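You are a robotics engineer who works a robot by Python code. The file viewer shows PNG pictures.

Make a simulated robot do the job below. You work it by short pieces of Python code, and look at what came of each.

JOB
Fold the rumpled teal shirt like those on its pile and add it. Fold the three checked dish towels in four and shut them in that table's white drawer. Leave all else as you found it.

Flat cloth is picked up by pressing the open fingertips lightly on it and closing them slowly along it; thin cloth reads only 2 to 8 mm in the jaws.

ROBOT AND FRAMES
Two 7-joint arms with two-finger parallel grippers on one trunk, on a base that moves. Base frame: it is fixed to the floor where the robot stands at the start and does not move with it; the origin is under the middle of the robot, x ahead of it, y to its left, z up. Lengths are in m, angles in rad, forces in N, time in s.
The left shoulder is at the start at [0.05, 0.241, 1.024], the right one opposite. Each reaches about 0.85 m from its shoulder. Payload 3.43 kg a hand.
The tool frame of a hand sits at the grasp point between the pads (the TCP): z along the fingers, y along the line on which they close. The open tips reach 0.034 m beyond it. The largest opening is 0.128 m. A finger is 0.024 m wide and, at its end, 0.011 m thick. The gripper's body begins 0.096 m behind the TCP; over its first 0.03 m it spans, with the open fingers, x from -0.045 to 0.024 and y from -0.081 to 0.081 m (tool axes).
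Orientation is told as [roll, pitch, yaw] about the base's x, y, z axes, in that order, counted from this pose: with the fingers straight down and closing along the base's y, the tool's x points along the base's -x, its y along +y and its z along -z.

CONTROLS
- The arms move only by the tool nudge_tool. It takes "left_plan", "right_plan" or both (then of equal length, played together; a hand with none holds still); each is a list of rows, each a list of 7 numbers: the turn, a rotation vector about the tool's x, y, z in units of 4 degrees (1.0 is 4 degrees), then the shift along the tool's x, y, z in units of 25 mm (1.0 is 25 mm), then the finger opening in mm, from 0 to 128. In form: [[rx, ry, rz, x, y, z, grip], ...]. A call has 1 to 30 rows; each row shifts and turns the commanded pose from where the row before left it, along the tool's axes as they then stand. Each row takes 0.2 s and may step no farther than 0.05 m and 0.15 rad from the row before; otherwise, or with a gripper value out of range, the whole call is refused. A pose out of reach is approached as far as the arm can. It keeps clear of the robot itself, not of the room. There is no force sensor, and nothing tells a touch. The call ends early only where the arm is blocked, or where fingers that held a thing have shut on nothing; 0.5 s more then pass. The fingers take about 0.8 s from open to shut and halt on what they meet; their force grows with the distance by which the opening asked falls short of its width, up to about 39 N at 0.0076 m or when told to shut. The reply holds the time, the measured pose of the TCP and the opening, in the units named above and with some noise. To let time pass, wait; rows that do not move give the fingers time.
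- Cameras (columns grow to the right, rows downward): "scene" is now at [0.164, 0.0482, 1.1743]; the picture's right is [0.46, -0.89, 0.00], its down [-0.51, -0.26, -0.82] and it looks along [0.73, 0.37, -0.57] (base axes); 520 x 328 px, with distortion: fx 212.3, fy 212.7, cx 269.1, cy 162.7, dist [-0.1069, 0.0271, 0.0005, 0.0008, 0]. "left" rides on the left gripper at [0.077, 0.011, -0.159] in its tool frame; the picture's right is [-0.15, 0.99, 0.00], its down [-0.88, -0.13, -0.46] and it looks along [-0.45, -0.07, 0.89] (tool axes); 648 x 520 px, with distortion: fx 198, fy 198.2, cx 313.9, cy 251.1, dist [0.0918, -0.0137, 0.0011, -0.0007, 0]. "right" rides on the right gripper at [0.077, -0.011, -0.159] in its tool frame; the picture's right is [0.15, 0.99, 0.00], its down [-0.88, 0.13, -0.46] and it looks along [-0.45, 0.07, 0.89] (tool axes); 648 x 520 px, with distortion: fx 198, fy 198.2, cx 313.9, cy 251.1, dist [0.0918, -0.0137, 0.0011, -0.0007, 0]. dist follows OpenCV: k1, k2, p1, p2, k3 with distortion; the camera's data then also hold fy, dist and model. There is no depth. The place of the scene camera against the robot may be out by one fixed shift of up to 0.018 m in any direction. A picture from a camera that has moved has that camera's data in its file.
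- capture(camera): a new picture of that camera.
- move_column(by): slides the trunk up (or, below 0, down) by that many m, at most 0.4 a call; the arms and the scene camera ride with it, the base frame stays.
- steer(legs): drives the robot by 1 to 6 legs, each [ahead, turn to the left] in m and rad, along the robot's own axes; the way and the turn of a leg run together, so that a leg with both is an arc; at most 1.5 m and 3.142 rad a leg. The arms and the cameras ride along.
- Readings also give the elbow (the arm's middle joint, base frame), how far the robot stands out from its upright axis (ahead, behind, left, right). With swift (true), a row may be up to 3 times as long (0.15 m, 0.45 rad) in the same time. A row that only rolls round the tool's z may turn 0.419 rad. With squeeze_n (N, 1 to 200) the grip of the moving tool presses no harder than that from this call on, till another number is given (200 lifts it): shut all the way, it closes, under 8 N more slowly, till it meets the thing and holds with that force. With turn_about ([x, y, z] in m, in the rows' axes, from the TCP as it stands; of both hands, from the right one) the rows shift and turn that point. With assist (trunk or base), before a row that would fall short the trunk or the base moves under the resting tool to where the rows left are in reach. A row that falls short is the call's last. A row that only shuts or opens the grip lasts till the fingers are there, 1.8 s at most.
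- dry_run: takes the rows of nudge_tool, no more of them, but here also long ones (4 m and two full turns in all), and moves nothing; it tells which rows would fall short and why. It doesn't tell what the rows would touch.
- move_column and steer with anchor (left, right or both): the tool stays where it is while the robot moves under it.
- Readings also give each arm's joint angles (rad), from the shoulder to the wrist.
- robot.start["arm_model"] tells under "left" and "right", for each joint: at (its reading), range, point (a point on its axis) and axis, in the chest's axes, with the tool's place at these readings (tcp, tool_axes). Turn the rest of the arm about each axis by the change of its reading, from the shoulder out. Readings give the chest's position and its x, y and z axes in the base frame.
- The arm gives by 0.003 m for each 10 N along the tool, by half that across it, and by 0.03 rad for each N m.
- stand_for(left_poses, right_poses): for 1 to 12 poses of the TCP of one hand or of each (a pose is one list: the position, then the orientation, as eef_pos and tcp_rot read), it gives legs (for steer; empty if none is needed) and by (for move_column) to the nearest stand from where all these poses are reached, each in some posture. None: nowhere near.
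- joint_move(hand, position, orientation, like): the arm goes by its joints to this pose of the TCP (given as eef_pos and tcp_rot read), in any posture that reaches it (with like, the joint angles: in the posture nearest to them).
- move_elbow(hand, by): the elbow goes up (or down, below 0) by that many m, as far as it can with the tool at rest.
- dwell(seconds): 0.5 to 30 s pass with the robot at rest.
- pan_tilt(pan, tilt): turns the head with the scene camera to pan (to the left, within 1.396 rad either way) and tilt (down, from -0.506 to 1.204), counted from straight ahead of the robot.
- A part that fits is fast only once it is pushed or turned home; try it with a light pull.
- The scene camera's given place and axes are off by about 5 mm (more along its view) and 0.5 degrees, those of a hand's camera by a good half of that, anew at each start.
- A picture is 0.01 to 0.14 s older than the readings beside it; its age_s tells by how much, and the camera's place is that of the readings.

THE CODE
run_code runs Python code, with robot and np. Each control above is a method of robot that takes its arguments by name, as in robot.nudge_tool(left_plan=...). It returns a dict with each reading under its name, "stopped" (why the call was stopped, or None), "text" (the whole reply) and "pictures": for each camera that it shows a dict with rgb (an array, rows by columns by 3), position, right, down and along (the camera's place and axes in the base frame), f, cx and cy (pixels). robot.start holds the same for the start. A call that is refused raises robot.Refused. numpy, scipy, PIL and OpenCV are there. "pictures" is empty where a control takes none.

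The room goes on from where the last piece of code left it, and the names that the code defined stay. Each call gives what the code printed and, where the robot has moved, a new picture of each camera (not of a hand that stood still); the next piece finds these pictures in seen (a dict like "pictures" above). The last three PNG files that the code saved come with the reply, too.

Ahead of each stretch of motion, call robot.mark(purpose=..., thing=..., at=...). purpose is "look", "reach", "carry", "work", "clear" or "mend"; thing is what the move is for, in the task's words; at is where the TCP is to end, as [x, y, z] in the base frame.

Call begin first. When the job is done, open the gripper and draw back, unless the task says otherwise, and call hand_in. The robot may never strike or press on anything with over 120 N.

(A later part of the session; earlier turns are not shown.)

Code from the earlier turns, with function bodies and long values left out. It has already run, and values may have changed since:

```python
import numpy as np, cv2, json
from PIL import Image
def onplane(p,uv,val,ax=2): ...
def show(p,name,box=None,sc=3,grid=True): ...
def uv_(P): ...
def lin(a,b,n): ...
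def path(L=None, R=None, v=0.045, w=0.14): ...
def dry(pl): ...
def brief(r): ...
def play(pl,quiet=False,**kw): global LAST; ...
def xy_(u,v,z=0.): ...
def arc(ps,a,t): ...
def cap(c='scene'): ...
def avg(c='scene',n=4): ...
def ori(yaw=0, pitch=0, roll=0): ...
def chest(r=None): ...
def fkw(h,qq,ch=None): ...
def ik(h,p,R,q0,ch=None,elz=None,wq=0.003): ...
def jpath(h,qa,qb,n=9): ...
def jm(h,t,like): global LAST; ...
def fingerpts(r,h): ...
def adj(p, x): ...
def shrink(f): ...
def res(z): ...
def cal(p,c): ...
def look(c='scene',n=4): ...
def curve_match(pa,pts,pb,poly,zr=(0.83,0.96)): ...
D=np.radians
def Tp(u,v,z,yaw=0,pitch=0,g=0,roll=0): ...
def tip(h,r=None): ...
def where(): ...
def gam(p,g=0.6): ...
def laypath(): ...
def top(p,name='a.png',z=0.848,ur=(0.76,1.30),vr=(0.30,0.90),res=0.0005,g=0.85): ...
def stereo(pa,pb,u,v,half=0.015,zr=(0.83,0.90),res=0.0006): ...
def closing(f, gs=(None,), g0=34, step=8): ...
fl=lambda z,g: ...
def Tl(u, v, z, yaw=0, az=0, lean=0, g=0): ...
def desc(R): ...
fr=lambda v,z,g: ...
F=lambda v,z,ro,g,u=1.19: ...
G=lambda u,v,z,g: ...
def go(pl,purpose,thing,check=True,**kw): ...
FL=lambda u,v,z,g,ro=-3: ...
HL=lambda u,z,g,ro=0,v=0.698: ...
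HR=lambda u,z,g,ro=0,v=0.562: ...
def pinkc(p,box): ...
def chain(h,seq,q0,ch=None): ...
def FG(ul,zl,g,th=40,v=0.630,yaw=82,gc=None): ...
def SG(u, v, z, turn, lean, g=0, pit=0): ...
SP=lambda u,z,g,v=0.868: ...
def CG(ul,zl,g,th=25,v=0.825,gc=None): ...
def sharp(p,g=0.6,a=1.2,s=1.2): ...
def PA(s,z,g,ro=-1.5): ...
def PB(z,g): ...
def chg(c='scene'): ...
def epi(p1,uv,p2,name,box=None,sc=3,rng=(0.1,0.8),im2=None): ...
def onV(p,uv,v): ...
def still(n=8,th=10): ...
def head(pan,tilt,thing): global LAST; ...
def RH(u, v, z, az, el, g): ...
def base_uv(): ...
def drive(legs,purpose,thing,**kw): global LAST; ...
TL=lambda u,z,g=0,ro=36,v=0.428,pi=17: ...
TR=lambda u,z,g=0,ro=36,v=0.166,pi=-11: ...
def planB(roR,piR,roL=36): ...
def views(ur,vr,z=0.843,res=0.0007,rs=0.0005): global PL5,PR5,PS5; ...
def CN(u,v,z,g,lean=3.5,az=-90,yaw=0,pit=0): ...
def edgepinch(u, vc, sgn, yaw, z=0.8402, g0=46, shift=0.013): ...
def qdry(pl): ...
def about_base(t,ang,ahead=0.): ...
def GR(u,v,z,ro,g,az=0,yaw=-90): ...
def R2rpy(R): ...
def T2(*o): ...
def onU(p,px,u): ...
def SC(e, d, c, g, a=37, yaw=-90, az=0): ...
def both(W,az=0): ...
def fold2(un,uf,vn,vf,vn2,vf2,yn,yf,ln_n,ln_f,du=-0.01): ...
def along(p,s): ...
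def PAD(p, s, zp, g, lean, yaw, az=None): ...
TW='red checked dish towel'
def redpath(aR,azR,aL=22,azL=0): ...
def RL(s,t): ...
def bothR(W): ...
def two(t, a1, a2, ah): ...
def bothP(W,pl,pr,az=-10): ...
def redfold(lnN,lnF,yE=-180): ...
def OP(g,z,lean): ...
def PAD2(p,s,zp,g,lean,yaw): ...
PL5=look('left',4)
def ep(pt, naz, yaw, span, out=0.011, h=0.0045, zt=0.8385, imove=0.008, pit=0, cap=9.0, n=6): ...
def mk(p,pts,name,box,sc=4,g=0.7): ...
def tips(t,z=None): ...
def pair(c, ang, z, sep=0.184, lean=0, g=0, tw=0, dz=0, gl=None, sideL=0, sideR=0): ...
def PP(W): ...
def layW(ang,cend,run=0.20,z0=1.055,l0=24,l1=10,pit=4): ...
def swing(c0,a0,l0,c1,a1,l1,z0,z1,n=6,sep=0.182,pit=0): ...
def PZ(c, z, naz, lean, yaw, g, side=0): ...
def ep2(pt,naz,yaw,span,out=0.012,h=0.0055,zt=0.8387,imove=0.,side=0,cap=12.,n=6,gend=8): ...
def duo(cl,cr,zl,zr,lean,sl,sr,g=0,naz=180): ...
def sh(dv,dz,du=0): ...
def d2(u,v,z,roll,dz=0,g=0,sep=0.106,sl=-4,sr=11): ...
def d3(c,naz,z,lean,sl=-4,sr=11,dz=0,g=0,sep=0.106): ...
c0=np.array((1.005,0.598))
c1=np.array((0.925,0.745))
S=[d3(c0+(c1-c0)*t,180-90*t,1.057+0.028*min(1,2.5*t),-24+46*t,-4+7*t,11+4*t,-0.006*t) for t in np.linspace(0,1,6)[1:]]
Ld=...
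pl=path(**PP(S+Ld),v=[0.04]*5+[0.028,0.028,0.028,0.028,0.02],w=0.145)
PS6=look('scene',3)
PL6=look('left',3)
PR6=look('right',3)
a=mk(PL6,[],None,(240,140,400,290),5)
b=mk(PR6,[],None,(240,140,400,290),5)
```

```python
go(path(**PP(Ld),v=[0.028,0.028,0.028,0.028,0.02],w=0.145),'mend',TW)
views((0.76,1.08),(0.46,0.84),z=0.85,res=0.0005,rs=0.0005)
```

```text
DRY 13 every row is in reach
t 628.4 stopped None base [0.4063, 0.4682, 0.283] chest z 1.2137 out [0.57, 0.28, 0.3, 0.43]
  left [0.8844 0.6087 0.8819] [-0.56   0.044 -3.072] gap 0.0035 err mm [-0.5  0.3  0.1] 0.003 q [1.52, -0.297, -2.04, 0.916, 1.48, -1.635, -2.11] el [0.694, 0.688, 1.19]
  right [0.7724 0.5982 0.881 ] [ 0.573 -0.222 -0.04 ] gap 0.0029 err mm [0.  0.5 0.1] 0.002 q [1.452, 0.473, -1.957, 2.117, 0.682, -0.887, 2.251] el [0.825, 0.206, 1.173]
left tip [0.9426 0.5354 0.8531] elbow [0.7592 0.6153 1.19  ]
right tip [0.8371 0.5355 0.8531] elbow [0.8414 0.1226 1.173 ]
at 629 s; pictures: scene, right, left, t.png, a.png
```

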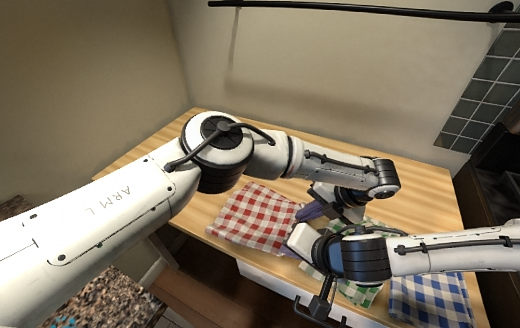

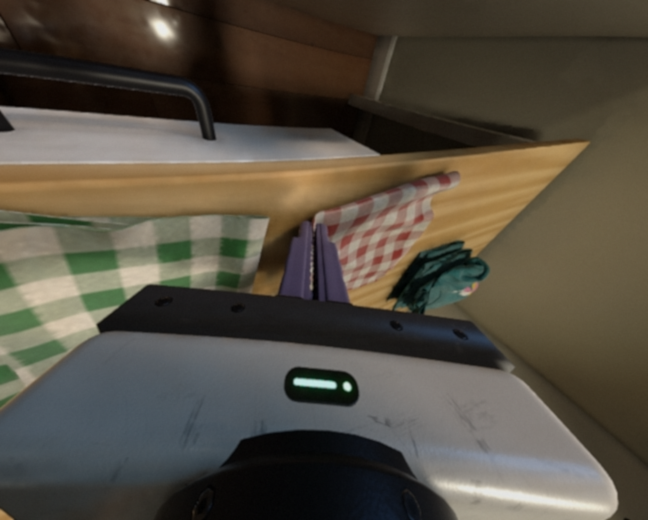

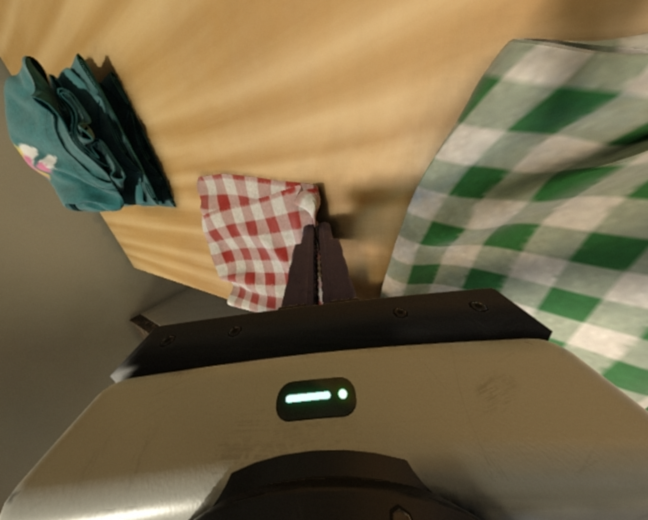

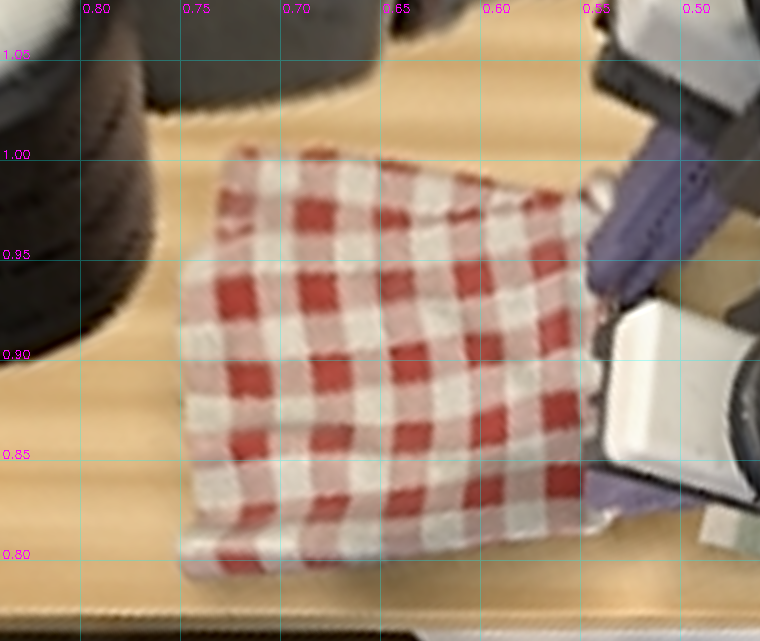

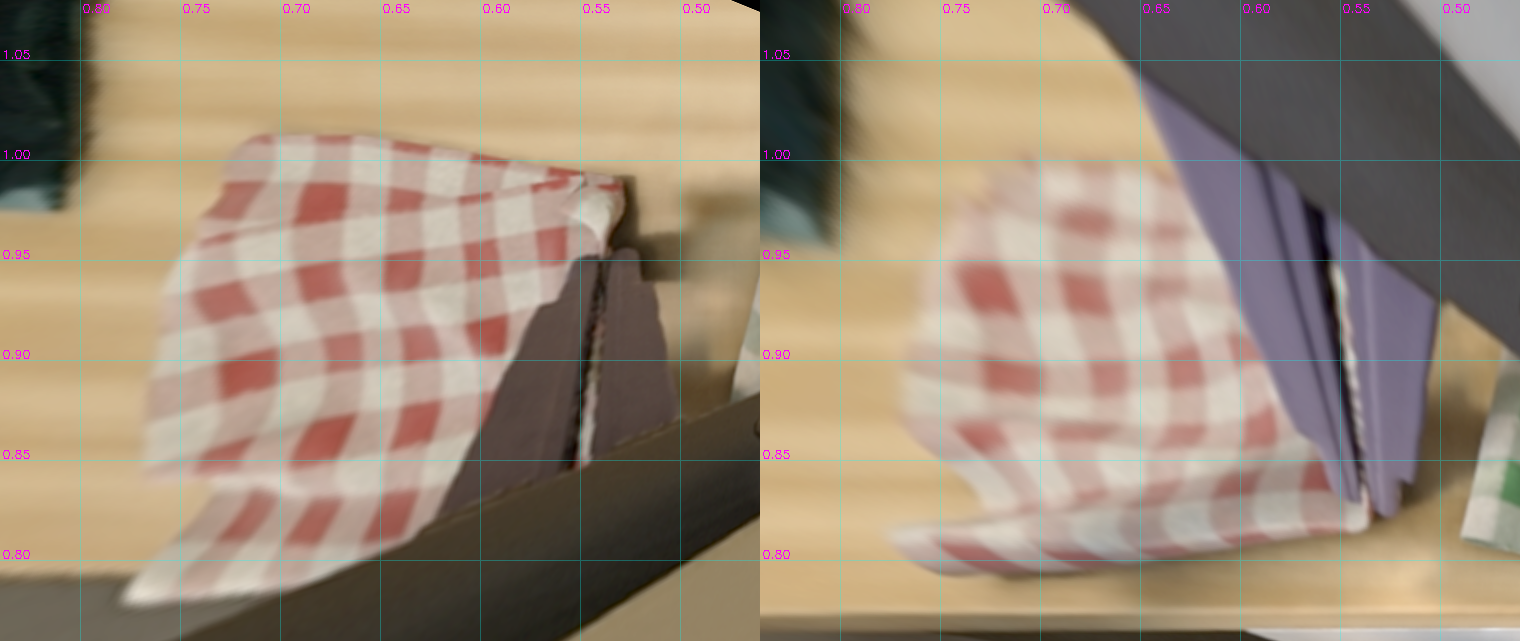

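```python
W=[d3((0.89,0.534),90,0.859,32,3,15,g=26),d3((0.89,0.515),90,0.893,28,3,15,g=28),
   [PZ((0.94,0.545),0.905,90,10,-180,20,5),PZ((0.80,0.47),0.93,90,15,15,28,15)],
   [PZ((0.94,0.565),0.90,90,0,-180,0,6),PZ((0.755,0.42),0.94,90,10,35,28,15)]]
go(path(**PP(W),v=[0.01,0.025,0.035,0.035]),'mend',TW)
views((0.76,1.08),(0.46,0.84),z=0.85,res=0.0005,rs=0.0005)
show(sharp(PL5,0.7,0.6),'l.png',(180,140,400,320),6)
```

```text
DRY 9 right hand would fall short: row 9 (row 9: joint 4 at its end (1 is at the shoulder); short by 0.017 m and 0.087 rad; the last pose is in reach with the trunk moved by -0.15 m; with assist the robot looks for a place from which the rows are in reach)
Traceback (most recent call last):
  File "code255", line 4, in <module>
    go(path(**PP(W),v=[0.01,0.025,0.035,0.035]),'mend',TW)
    ~~^^^^^^^^^^^^^^^^^^^^^^^^^^^^^^^^^^^^^^^^^^^^^^^^^^^^
  File "code62", line 5, in go
    if 'every row' not in d['text']: raise RuntimeError('dry run failed; nothing moved')
                                     ^^^^^^^^^^^^^^^^^^^^^^^^^^^^^^^^^^^^^^^^^^^^^^^^^^^
RuntimeError: dry run failed; nothing moved
at 629 s; pictures: scene
```

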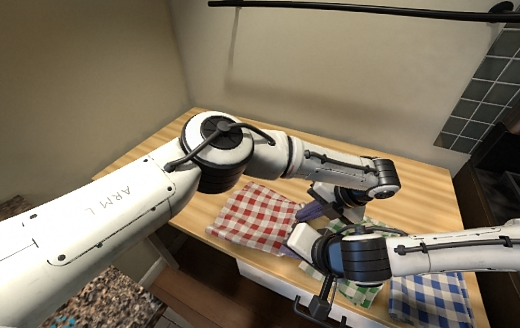

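```python
W=[d3((0.89,0.534),90,0.859,32,3,15,g=26),d3((0.89,0.515),90,0.893,28,3,15,g=28),
   [PZ((0.94,0.545),0.905,90,10,-180,20,5),PZ((0.84,0.46),0.925,90,15,20,28,15)],
   [PZ((0.94,0.565),0.90,90,0,-180,0,6),PZ((0.85,0.40),0.935,90,5,45,28,15)]]
go(path(**PP(W),v=[0.01,0.025,0.035,0.035]),'mend',TW)
views((0.76,1.08),(0.46,0.84),z=0.85,res=0.0005,rs=0.0005)
show(sharp(PL5,0.7,0.6),'l.png',(180,140,400,320),6)
```

```text
DRY 10 every row is in reach
t 631.8 stopped None base [0.4063, 0.4682, 0.283] chest z 1.2124 out [0.58, 0.28, 0.38, 0.5]
  left [0.8753 0.655  0.9335] [-0.002  0.105 -3.04 ] gap 0.0 err mm [-0.1 -0.7 -0.3] 0.003 q [1.634, 0.318, -1.796, 1.513, 1.552, -1.316, -2.122] el [0.652, 0.87, 1.227]
  right [0.8018 0.474  0.9667] [ 0.066 -0.326  0.864] gap 0.0281 err mm [ 1.3  0.8 -0.5] 0.004 q [1.997, 0.709, -2.117, 2.274, 1.401, -0.925, 0.997] el [0.792, 0.13, 1.305]
left tip [0.9399 0.5644 0.8997] elbow [0.7356 0.8006 1.227 ]
right tip [0.8514 0.4007 0.9346] elbow [0.801  0.0503 1.305 ]
at 632 s; pictures: scene, right, left, t.png, a.png, l.png
```

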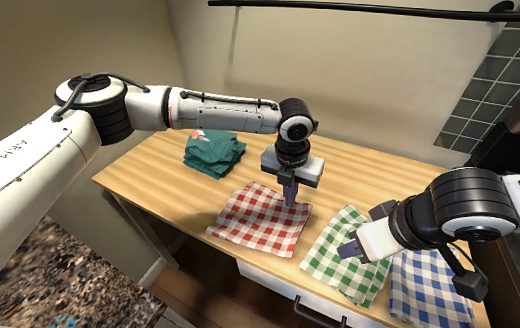

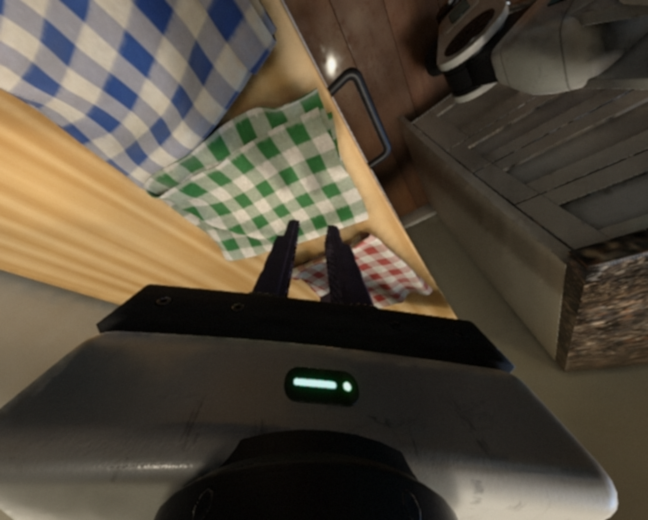

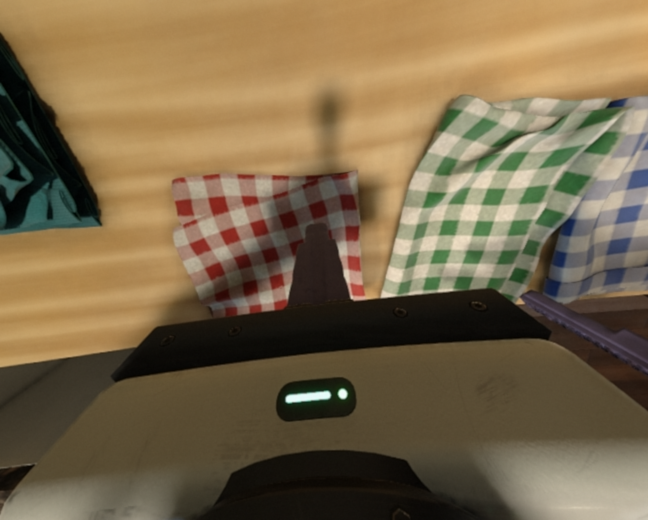

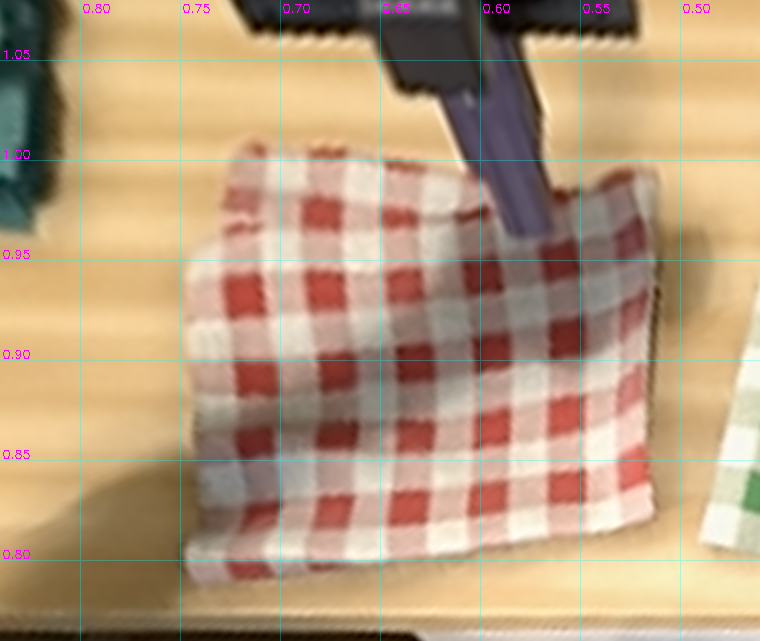

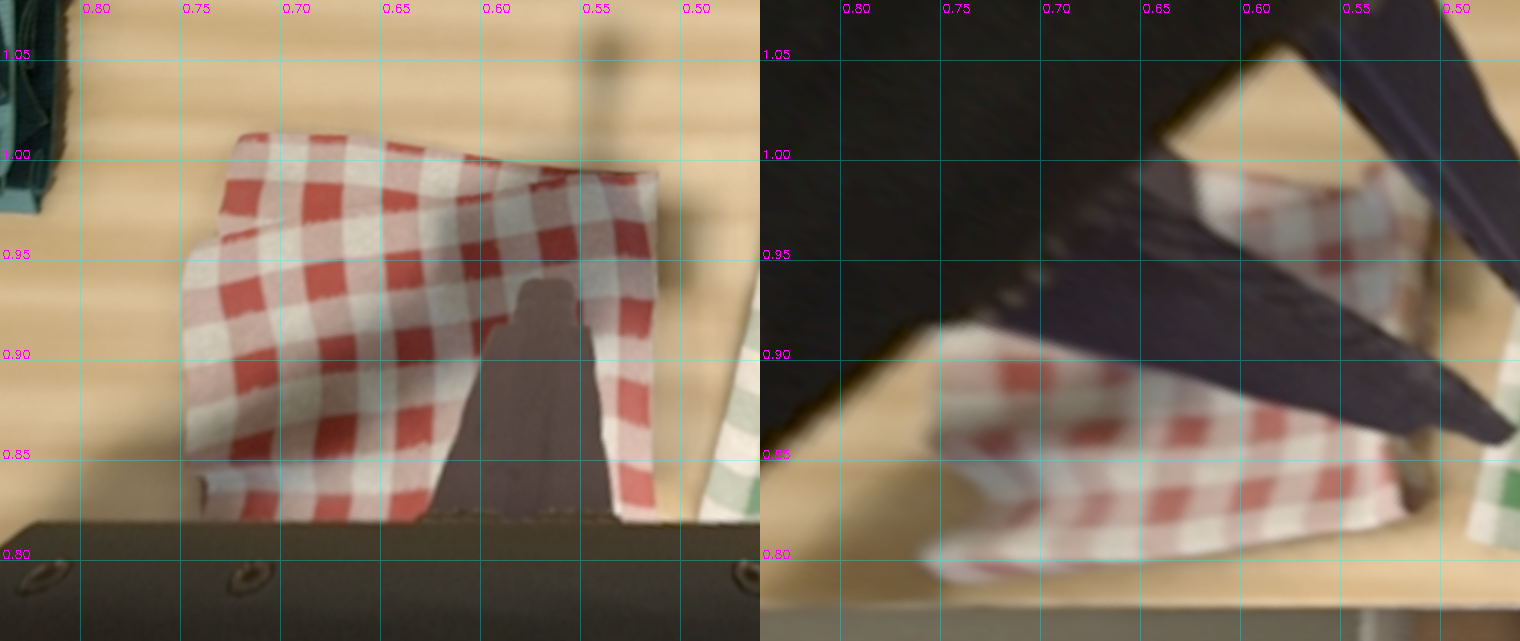

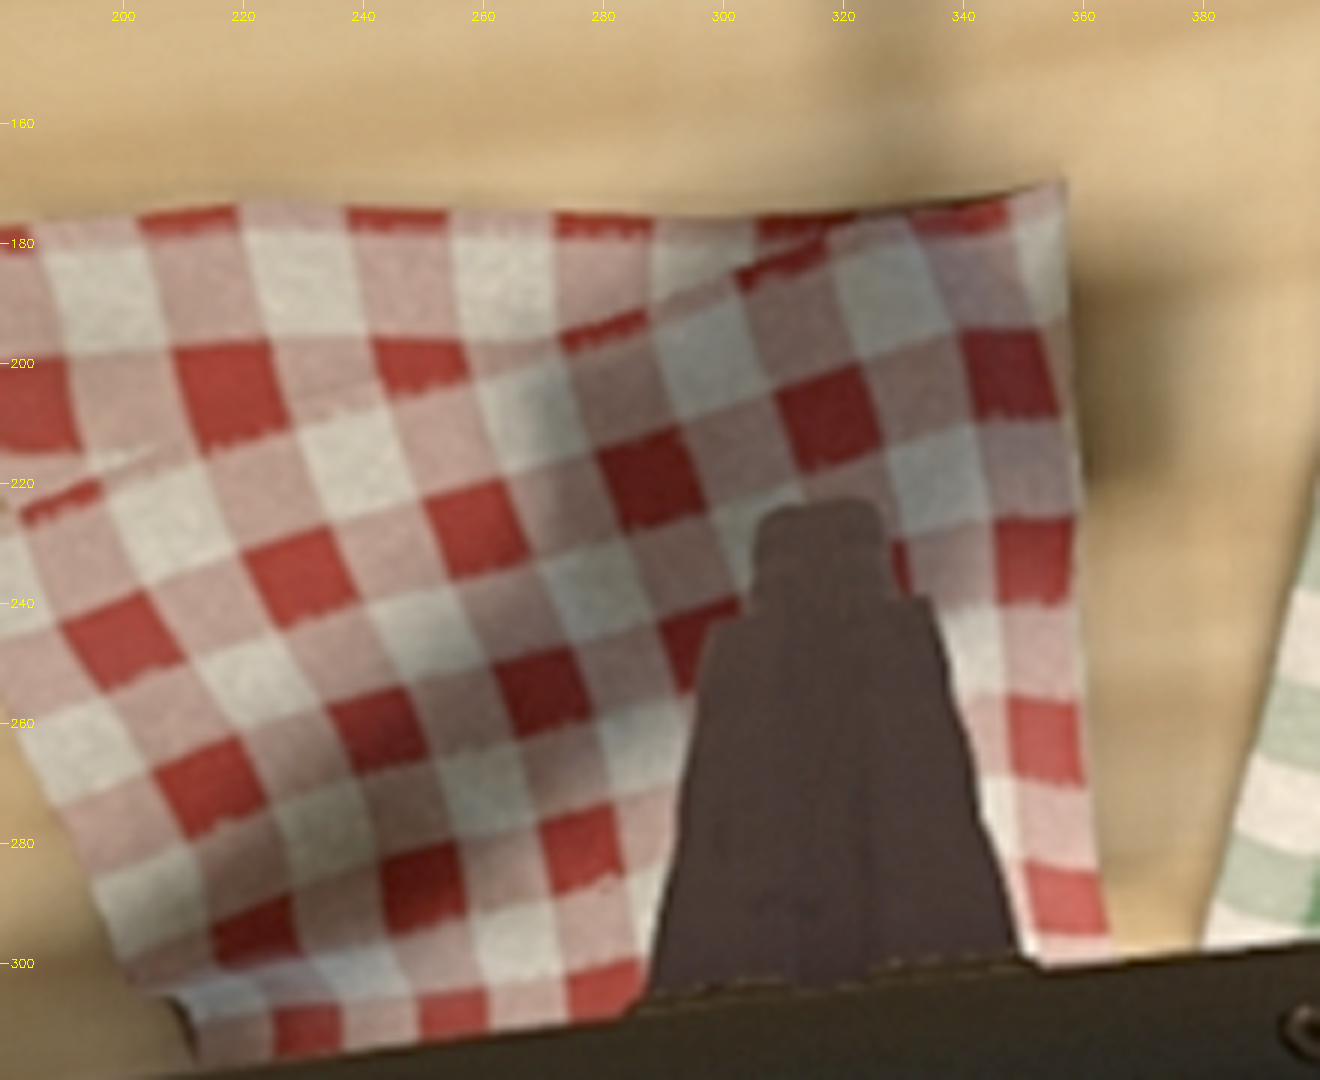

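```python
W=[PZ((0.936,0.548),0.862,90,0,-180,0,4),PZ((0.935,0.547),0.8455,90,0,-180,0,4),PZ((0.897,0.547),0.8455,90,0,-180,0,4)]
go(path(L=W,v=[0.025,0.009,0.008]),'mend',TW)
views((0.76,1.08),(0.46,0.84),z=0.85,res=0.0005,rs=0.0005)
```

```text
DRY 9 every row is in reach
t 634.0 stopped None base [0.4063, 0.4682, 0.283] chest z 1.215 out [0.55, 0.28, 0.38, 0.5]
  left [0.8351 0.6323 0.8788] [-0.002  0.07  -3.042] gap 0.0 err mm [-0.4 -1.3 -0.6] 0.002 q [1.543, 0.304, -1.854, 1.607, 1.464, -1.253, -1.99] el [0.654, 0.866, 1.201]
  right [0.8018 0.4738 0.9664] [ 0.066 -0.326  0.864] gap 0.0281 err mm [ 1.3  0.6 -0.8] 0.004 q [1.99, 0.707, -2.121, 2.272, 1.391, -0.922, 1.0] el [0.793, 0.131, 1.306]
left tip [0.8964 0.5458 0.8449] elbow [0.7372 0.7964 1.201 ]
right tip [0.8514 0.4005 0.9343] elbow [0.8021 0.0512 1.306 ]
at 634 s; pictures: scene, left, t.png, a.png
```

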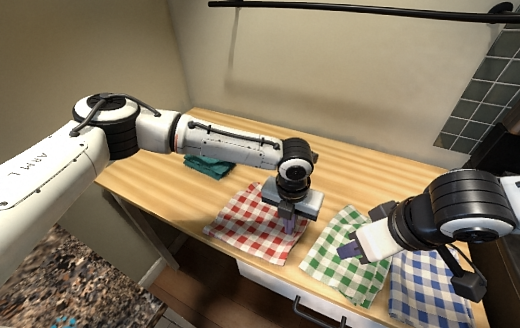

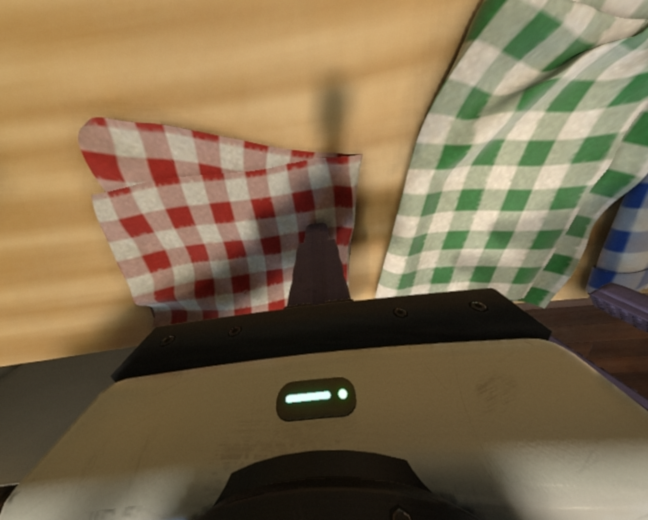

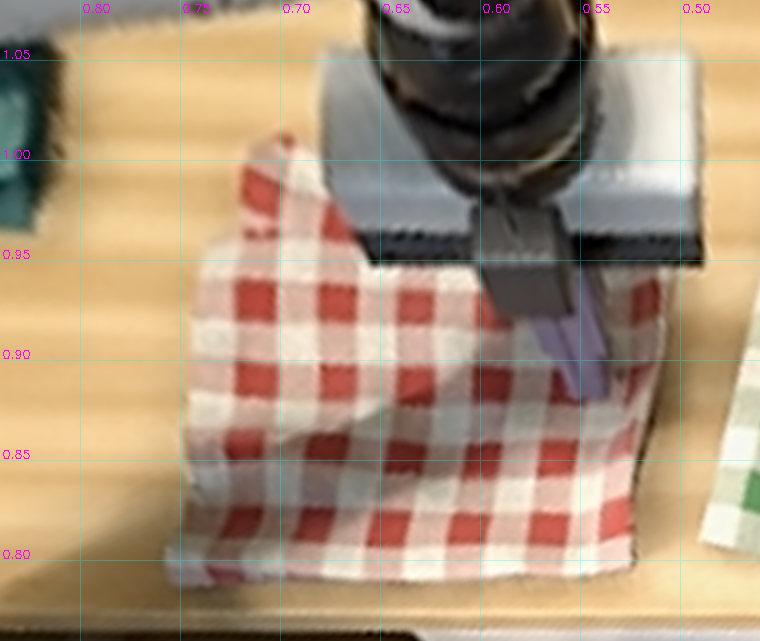

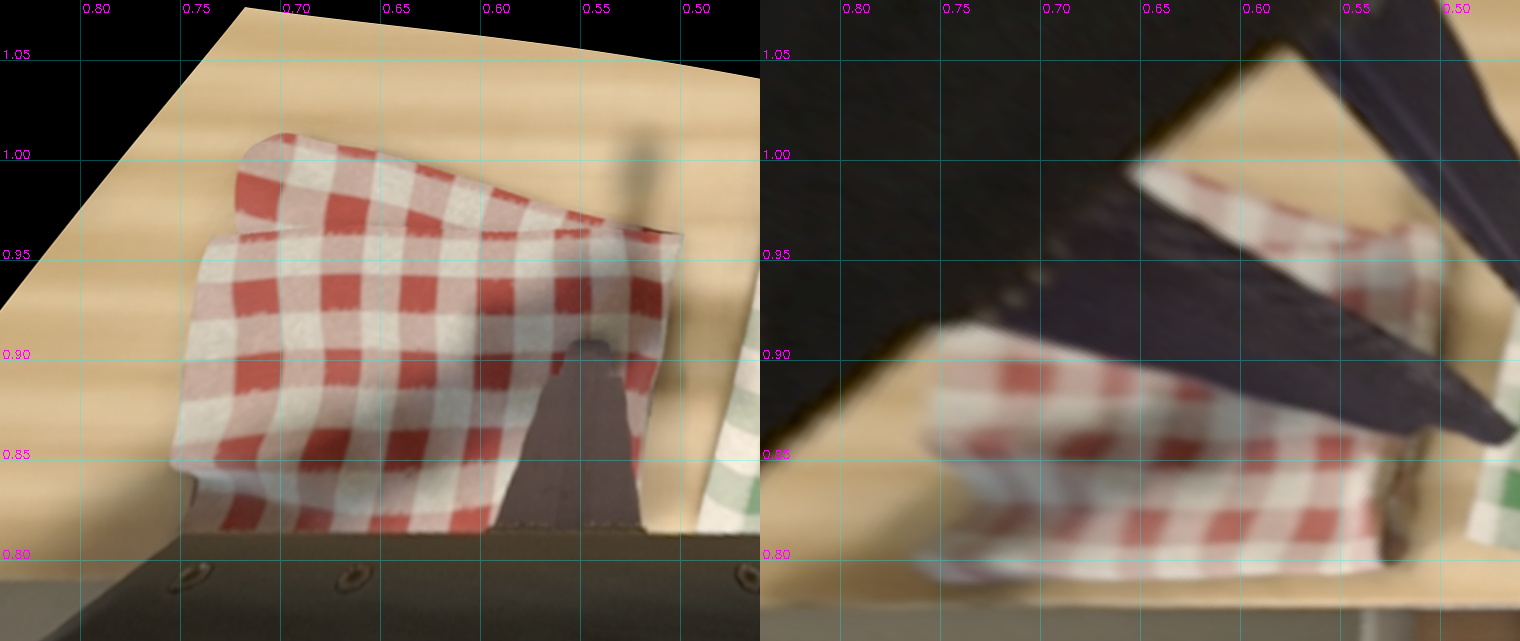

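```python
WL=ep2((0.951,0.503),86,-184,0.028,h=0.003,side=0,cap=9)
pinR=lambda z,u=0.806,v=0.548:PZ((u,v),z,90,16,0,0,20)
pl=path(L=[PZ((0.90,0.545),0.875,90,0,-180,10,4),WL[0]],R=[PZ((0.835,0.45),0.92,90,10,25,10,18),pinR(0.89)],v=0.03)
print(qdry(path(L=[PZ((0.90,0.545),0.875,90,0,-180,10,4),WL[0],WL[2],WL[-1],PZ((0.917,0.53),0.85,86,9,-184,0,0)],R=[PZ((0.835,0.45),0.92,90,10,25,10,18),pinR(0.89),pinR(0.85),pinR(0.85),pinR(0.85)],v=0.05)))
go(pl,'mend',TW)
PS6=look('scene',3);PL6=look('left',3);PR6=look('right',3)
a=mk(PL6,tips(WL[2]),None,(220,150,400,300),5);b=mk(PR6,tips(pinR(0.85)),None,(220,150,400,300),5)
Image.fromarray(np.hstack([a,b])).save('b.png')
```

```text
every row is in reach
DRY 7 every row is in reach
t 635.9 stopped None base [0.4063, 0.4682, 0.283] chest z 1.2087 out [0.6, 0.28, 0.3, 0.33]
  left [0.8959 0.6001 0.9139] [-0.059 -0.004 -3.107] gap 0.04 err mm [ 0.  -1.4 -0.4] 0.006 q [1.58, 0.044, -1.792, 1.173, 1.63, -1.417, -2.264] el [0.685, 0.792, 1.207]
  right [0.7378 0.6166 0.9201] [ 0.293 -0.332 -0.002] gap 0.0 err mm [ 1.2  0.8 -0.6] 0.005 q [1.682, 0.127, -1.918, 2.086, 1.035, -1.225, 2.347] el [0.822, 0.314, 1.236]
left tip [0.9513 0.5097 0.88  ] elbow [0.7606 0.7197 1.207 ]
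right tip [0.8072 0.5486 0.8893] elbow [0.8492 0.2304 1.236 ]
at 636 s; pictures: scene, right, left, b.png
```

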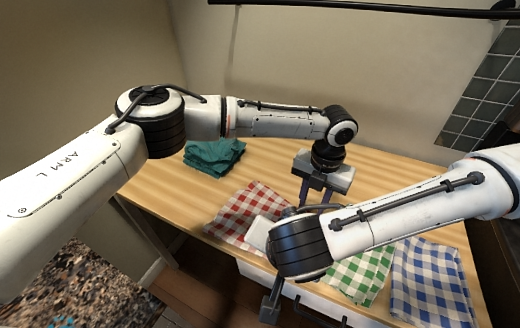

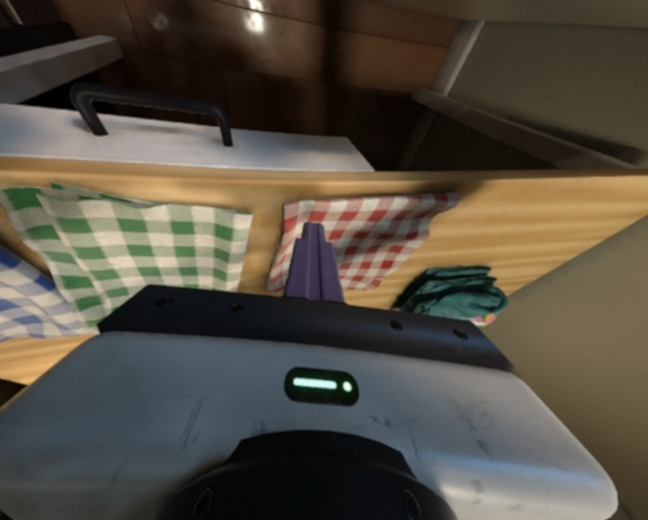

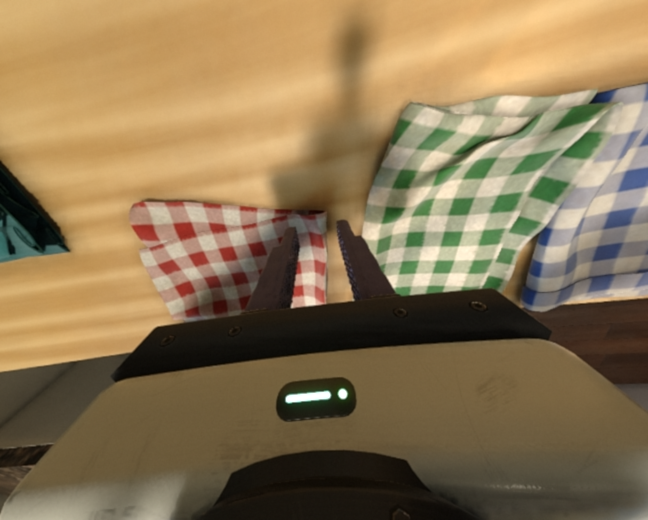

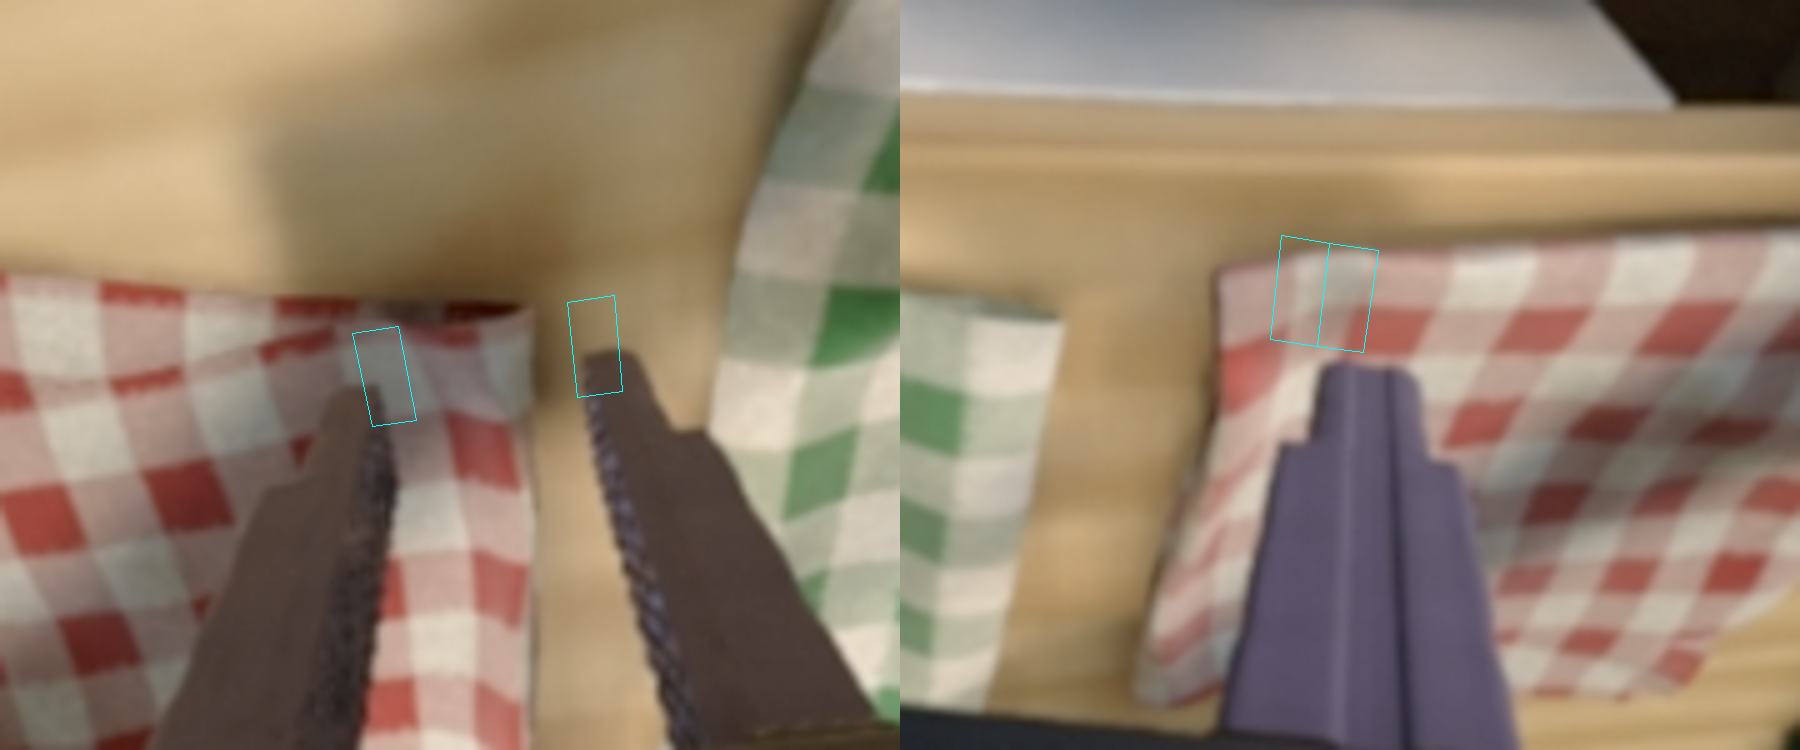

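```python
WR_=[pinR(0.868,0.812),pinR(0.8485,0.812)]
go(path(L=WL[1:],R=WR_+[None]*(len(WL)-3),v=[0.022,0.011]+[0.02]*(len(WL)-3)),'mend',TW)
PL6=look('left',3);PR6=look('right',3)
a=mk(PL6,[],None,(220,150,400,300),5);b=mk(PR6,[],None,(220,150,400,300),5)
Image.fromarray(np.hstack([a,b])).save('b.png')
```

```text
DRY 11 every row is in reach
t 638.6 stopped None base [0.4063, 0.4682, 0.283] chest z 1.2087 out [0.6, 0.28, 0.3, 0.33]
  left [0.8952 0.6109 0.8757] [-0.154  0.002 -3.115] gap 0.0104 err mm [-0.3 -3.3  1.5] 0.005 q [1.52, -0.005, -1.85, 1.121, 1.548, -1.415, -2.255] el [0.688, 0.777, 1.188]
  right [0.743  0.6171 0.8804] [ 0.297 -0.335  0.002] gap 0.0 err mm [0.5 0.7 1.2] 0.002 q [1.593, 0.119, -1.988, 2.033, 0.922, -1.189, 2.353] el [0.823, 0.316, 1.208]
left tip [0.9522 0.5237 0.8421] elbow [0.7621 0.7044 1.188 ]
right tip [0.8125 0.5487 0.8497] elbow [0.8504 0.2323 1.208 ]
at 639 s; pictures: scene, right, left, b.png
```

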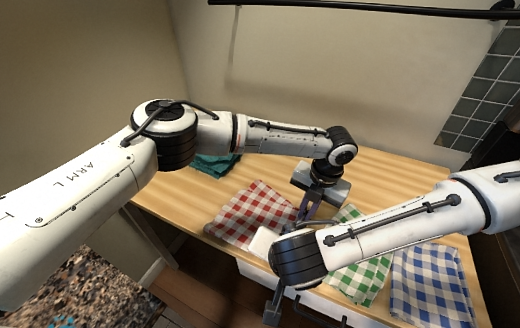

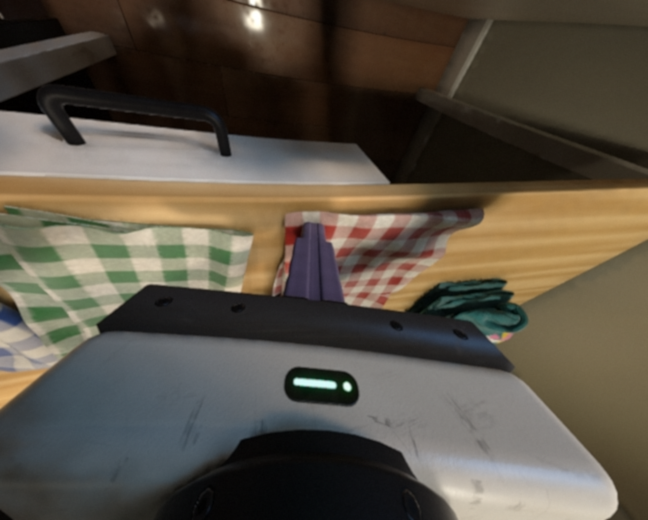

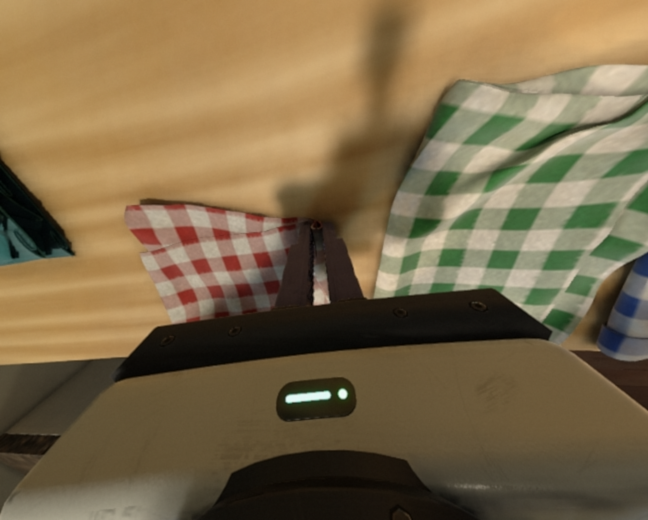

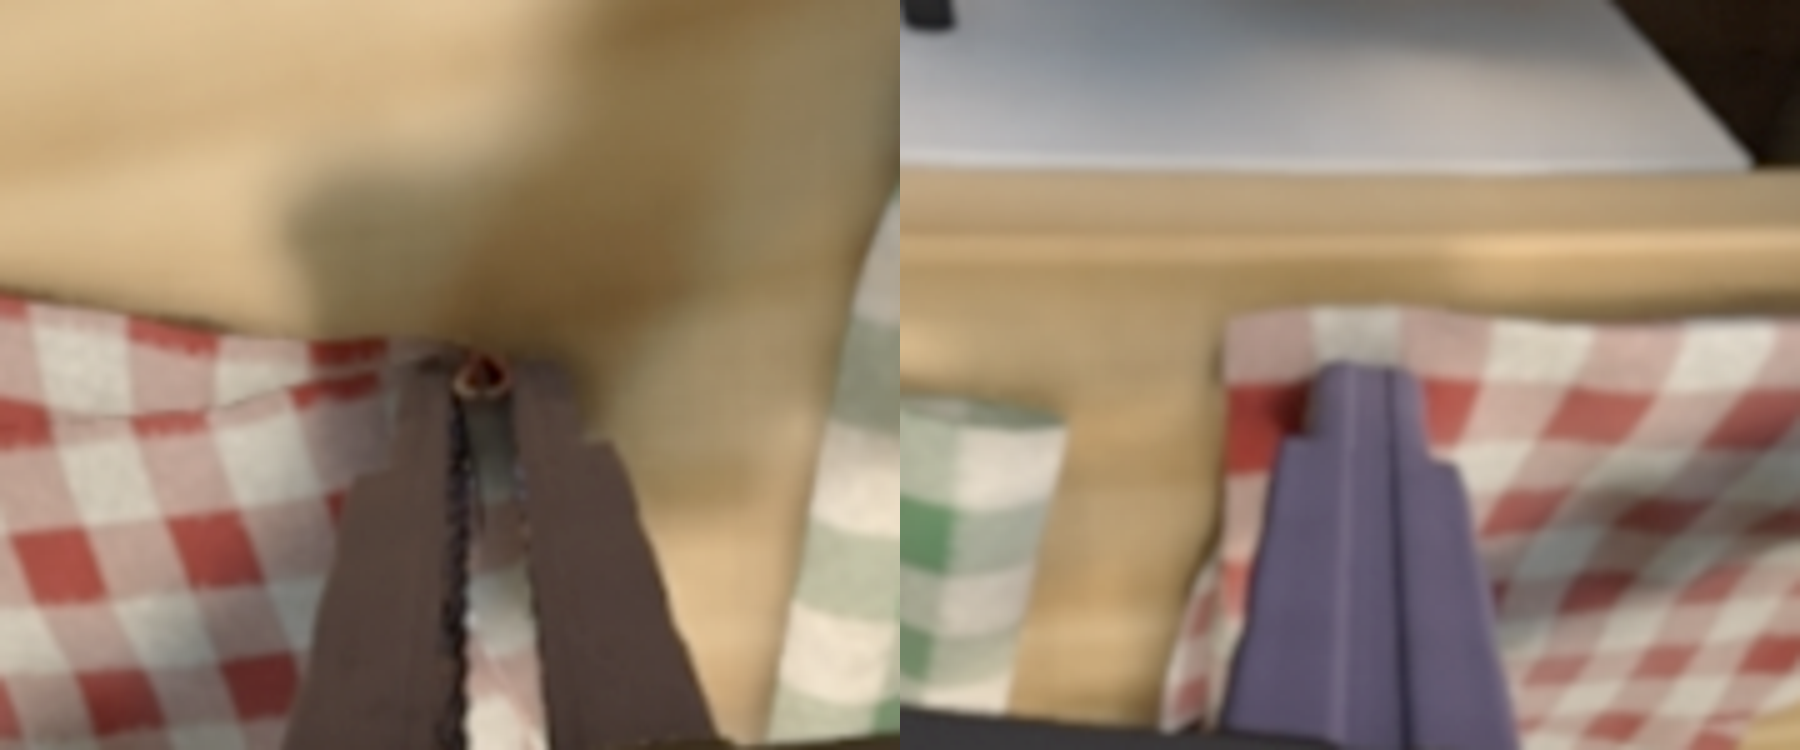

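```python
W=[PZ((0.948,0.526),0.862,86,12,-184,0,-3),PZ((0.93,0.526),0.876,86,16,-184,0,-8),PZ((0.917,0.526),0.868,86,20,-184,0,-10)]
go(path(L=W,v=0.012),'mend',TW)
PS6=look('scene',3);PL6=look('left',3);PR6=look('right',3)
a=mk(PL6,[],None,(220,150,400,300),5);b=mk(PR6,[],None,(220,170,400,320),5)
Image.fromarray(np.hstack([a,b])).save('b.png');show(gam(PS6,0.8),'s.png',(190,160,370,280),6)
```

```text
DRY 6 every row is in reach
t 640.3 stopped None base [0.4063, 0.4682, 0.283] chest z 1.211 out [0.59, 0.28, 0.3, 0.33]
  left [0.8663 0.603  0.8991] [-0.356 -0.166 -3.049] gap 0.0101 err mm [ 0.1 -0.7 -0.4] 0.003 q [1.536, -0.192, -1.895, 0.911, 1.646, -1.679, -2.267] el [0.695, 0.72, 1.194]
  right [0.743  0.6173 0.8804] [ 0.297 -0.333  0.002] gap 0.0 err mm [0.5 0.9 1.2] 0.003 q [1.588, 0.117, -1.991, 2.03, 0.916, -1.187, 2.354] el [0.822, 0.317, 1.208]
left tip [0.917  0.5254 0.8677] elbow [0.7634 0.647  1.194 ]
right tip [0.8125 0.5489 0.8497] elbow [0.8495 0.2334 1.208 ]
at 640 s; pictures: scene, left, b.png, s.png
```

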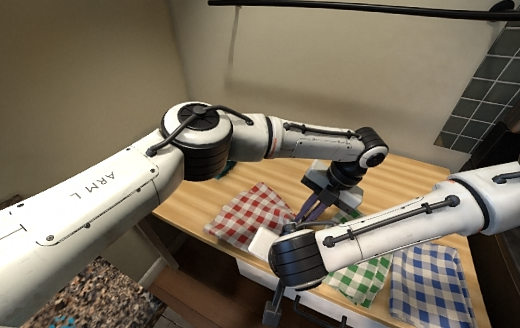

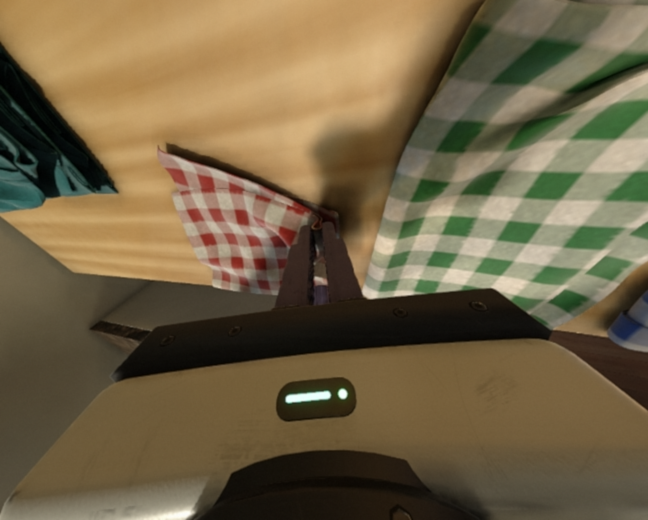

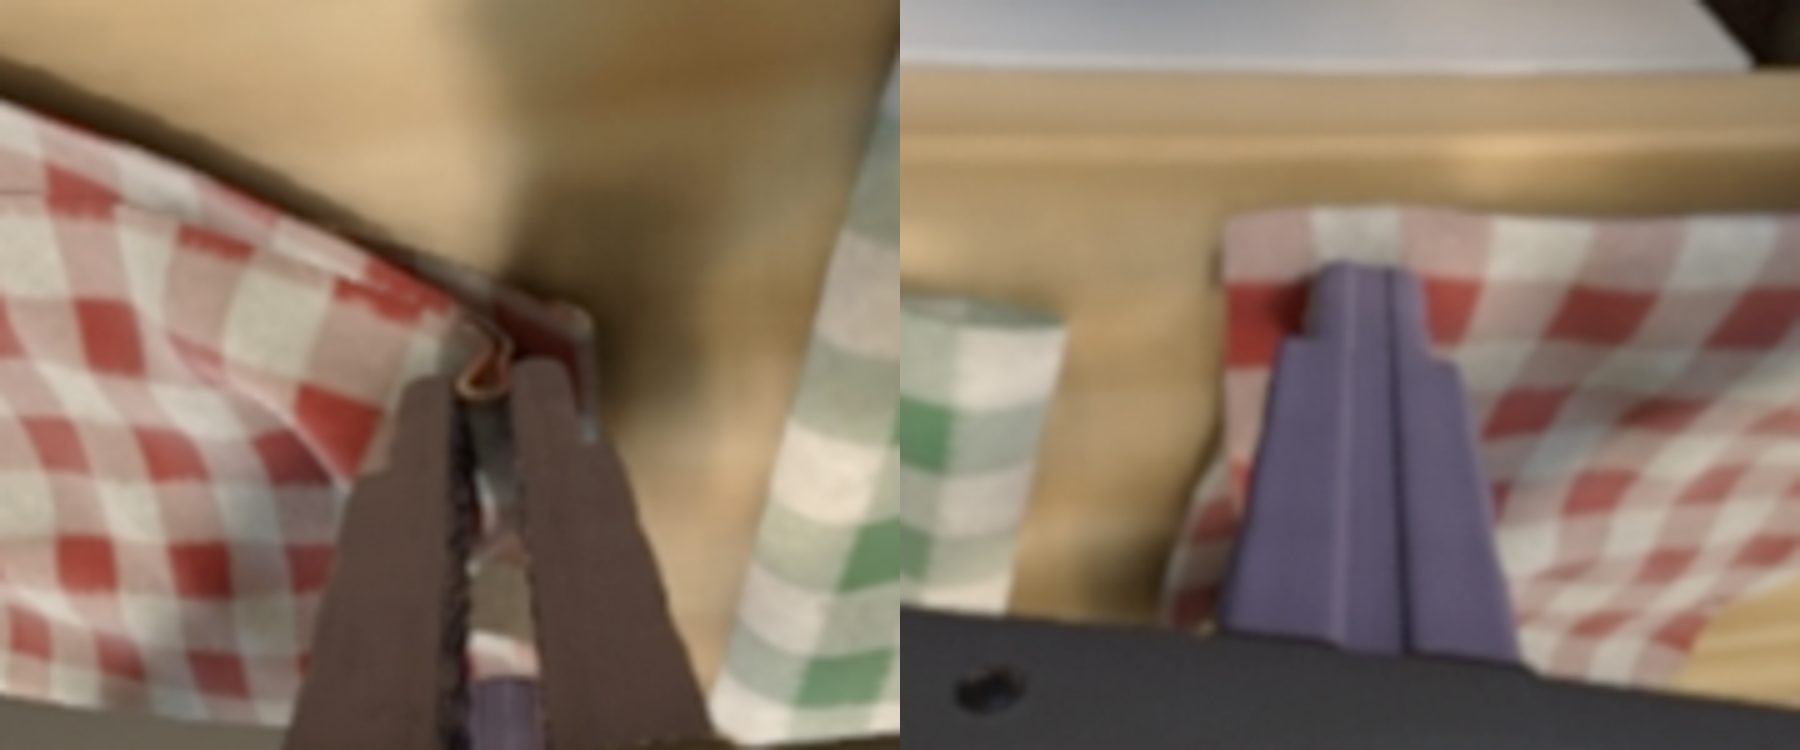

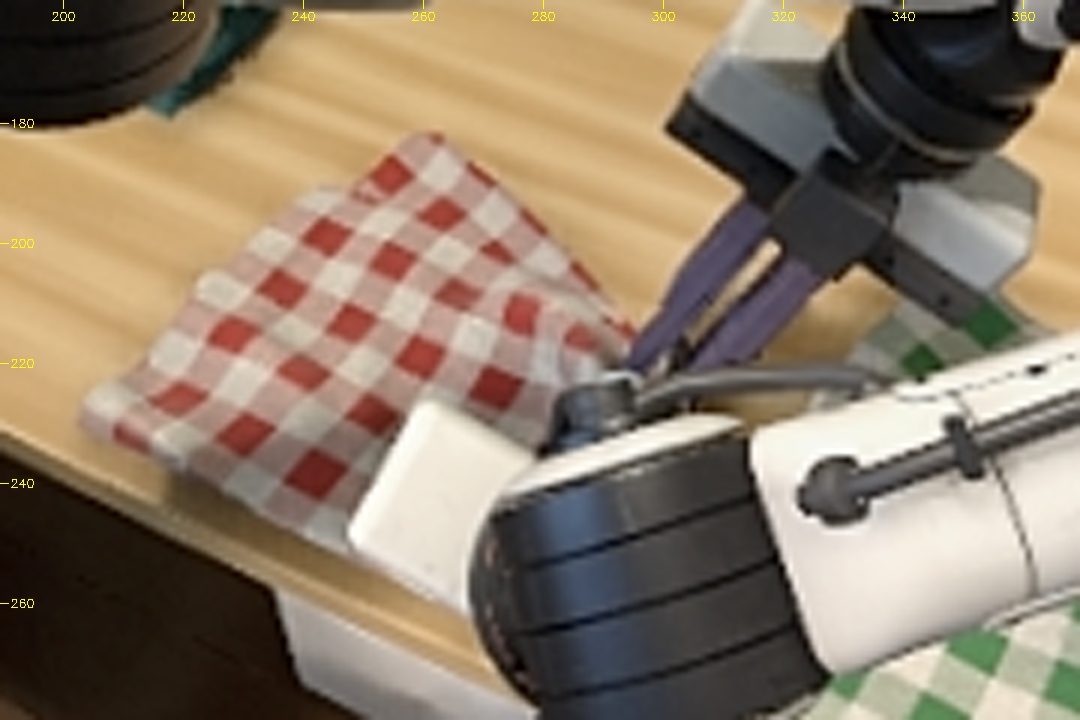

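```python
for z in (0.843,0.85,0.856): print(z,uv_(onplane(PL6,(338.5,213),z))[0].round(4),uv_(onplane(PL6,(320,207.5),z))[0].round(4))
print(uv_(onplane(PL6,(317,228),0.884))[0].round(4),uv_(onplane(PL6,(320,216),0.868))[0].round(4))
```

```text
0.843 [0.9275 0.5066 0.843 ] [0.935  0.5257 0.843 ]
0.85 [0.9311 0.5044 0.85  ] [0.9383 0.5228 0.85  ]
0.856 [0.9342 0.5026 0.856 ] [0.9411 0.5204 0.856 ]
[0.9348 0.5159 0.884 ] [0.9381 0.5173 0.868 ]
at 640 s; pictures: none, as the robot has not moved
```

```python
L_=[PZ((0.914,0.528),0.856,86,12,-184,0,-7),PZ((0.914,0.528),0.8445,86,6,-184,0,-5),None,None]
R_=[None,None,pinR(0.862,0.808),pinR(0.895,0.80)]
go(path(L=L_,R=R_,v=[0.012,0.008,0.014,0.02]),'mend',TW)
PS6=look('scene',3);PL6=look('left',3);PR6=look('right',3)
a=mk(PL6,[],None,(220,150,400,320),5);b=mk(PR6,[],None,(220,150,400,320),5)
Image.fromarray(np.hstack([a,b])).save('b.png');top(PR6,'t.png',0.85,(0.74,1.0),(0.46,0.80),0.0005,0.7)
```

```text
DRY 8 every row is in reach
t 642.5 stopped None base [0.4063, 0.4682, 0.283] chest z 1.2124 out [0.58, 0.28, 0.31, 0.33]
  left [0.8598 0.6119 0.8783] [-0.11  -0.087 -3.096] gap 0.0101 err mm [ 0.  -1.3  0.1] 0.008 q [1.524, 0.063, -1.843, 1.229, 1.623, -1.435, -2.22] el [0.683, 0.798, 1.192]
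  right [0.7314 0.6153 0.9256] [ 0.293 -0.333  0.002] gap 0.0 err mm [ 0.8  0.1 -0.1] 0.004 q [1.681, 0.12, -1.913, 2.103, 1.031, -1.241, 2.361] el [0.821, 0.316, 1.24]
left tip [0.9139 0.5269 0.8446] elbow [0.7593 0.7258 1.192 ]
right tip [0.8007 0.5479 0.8948] elbow [0.8484 0.2325 1.24  ]
at 642 s; pictures: scene, right, left, b.png, t.png
```

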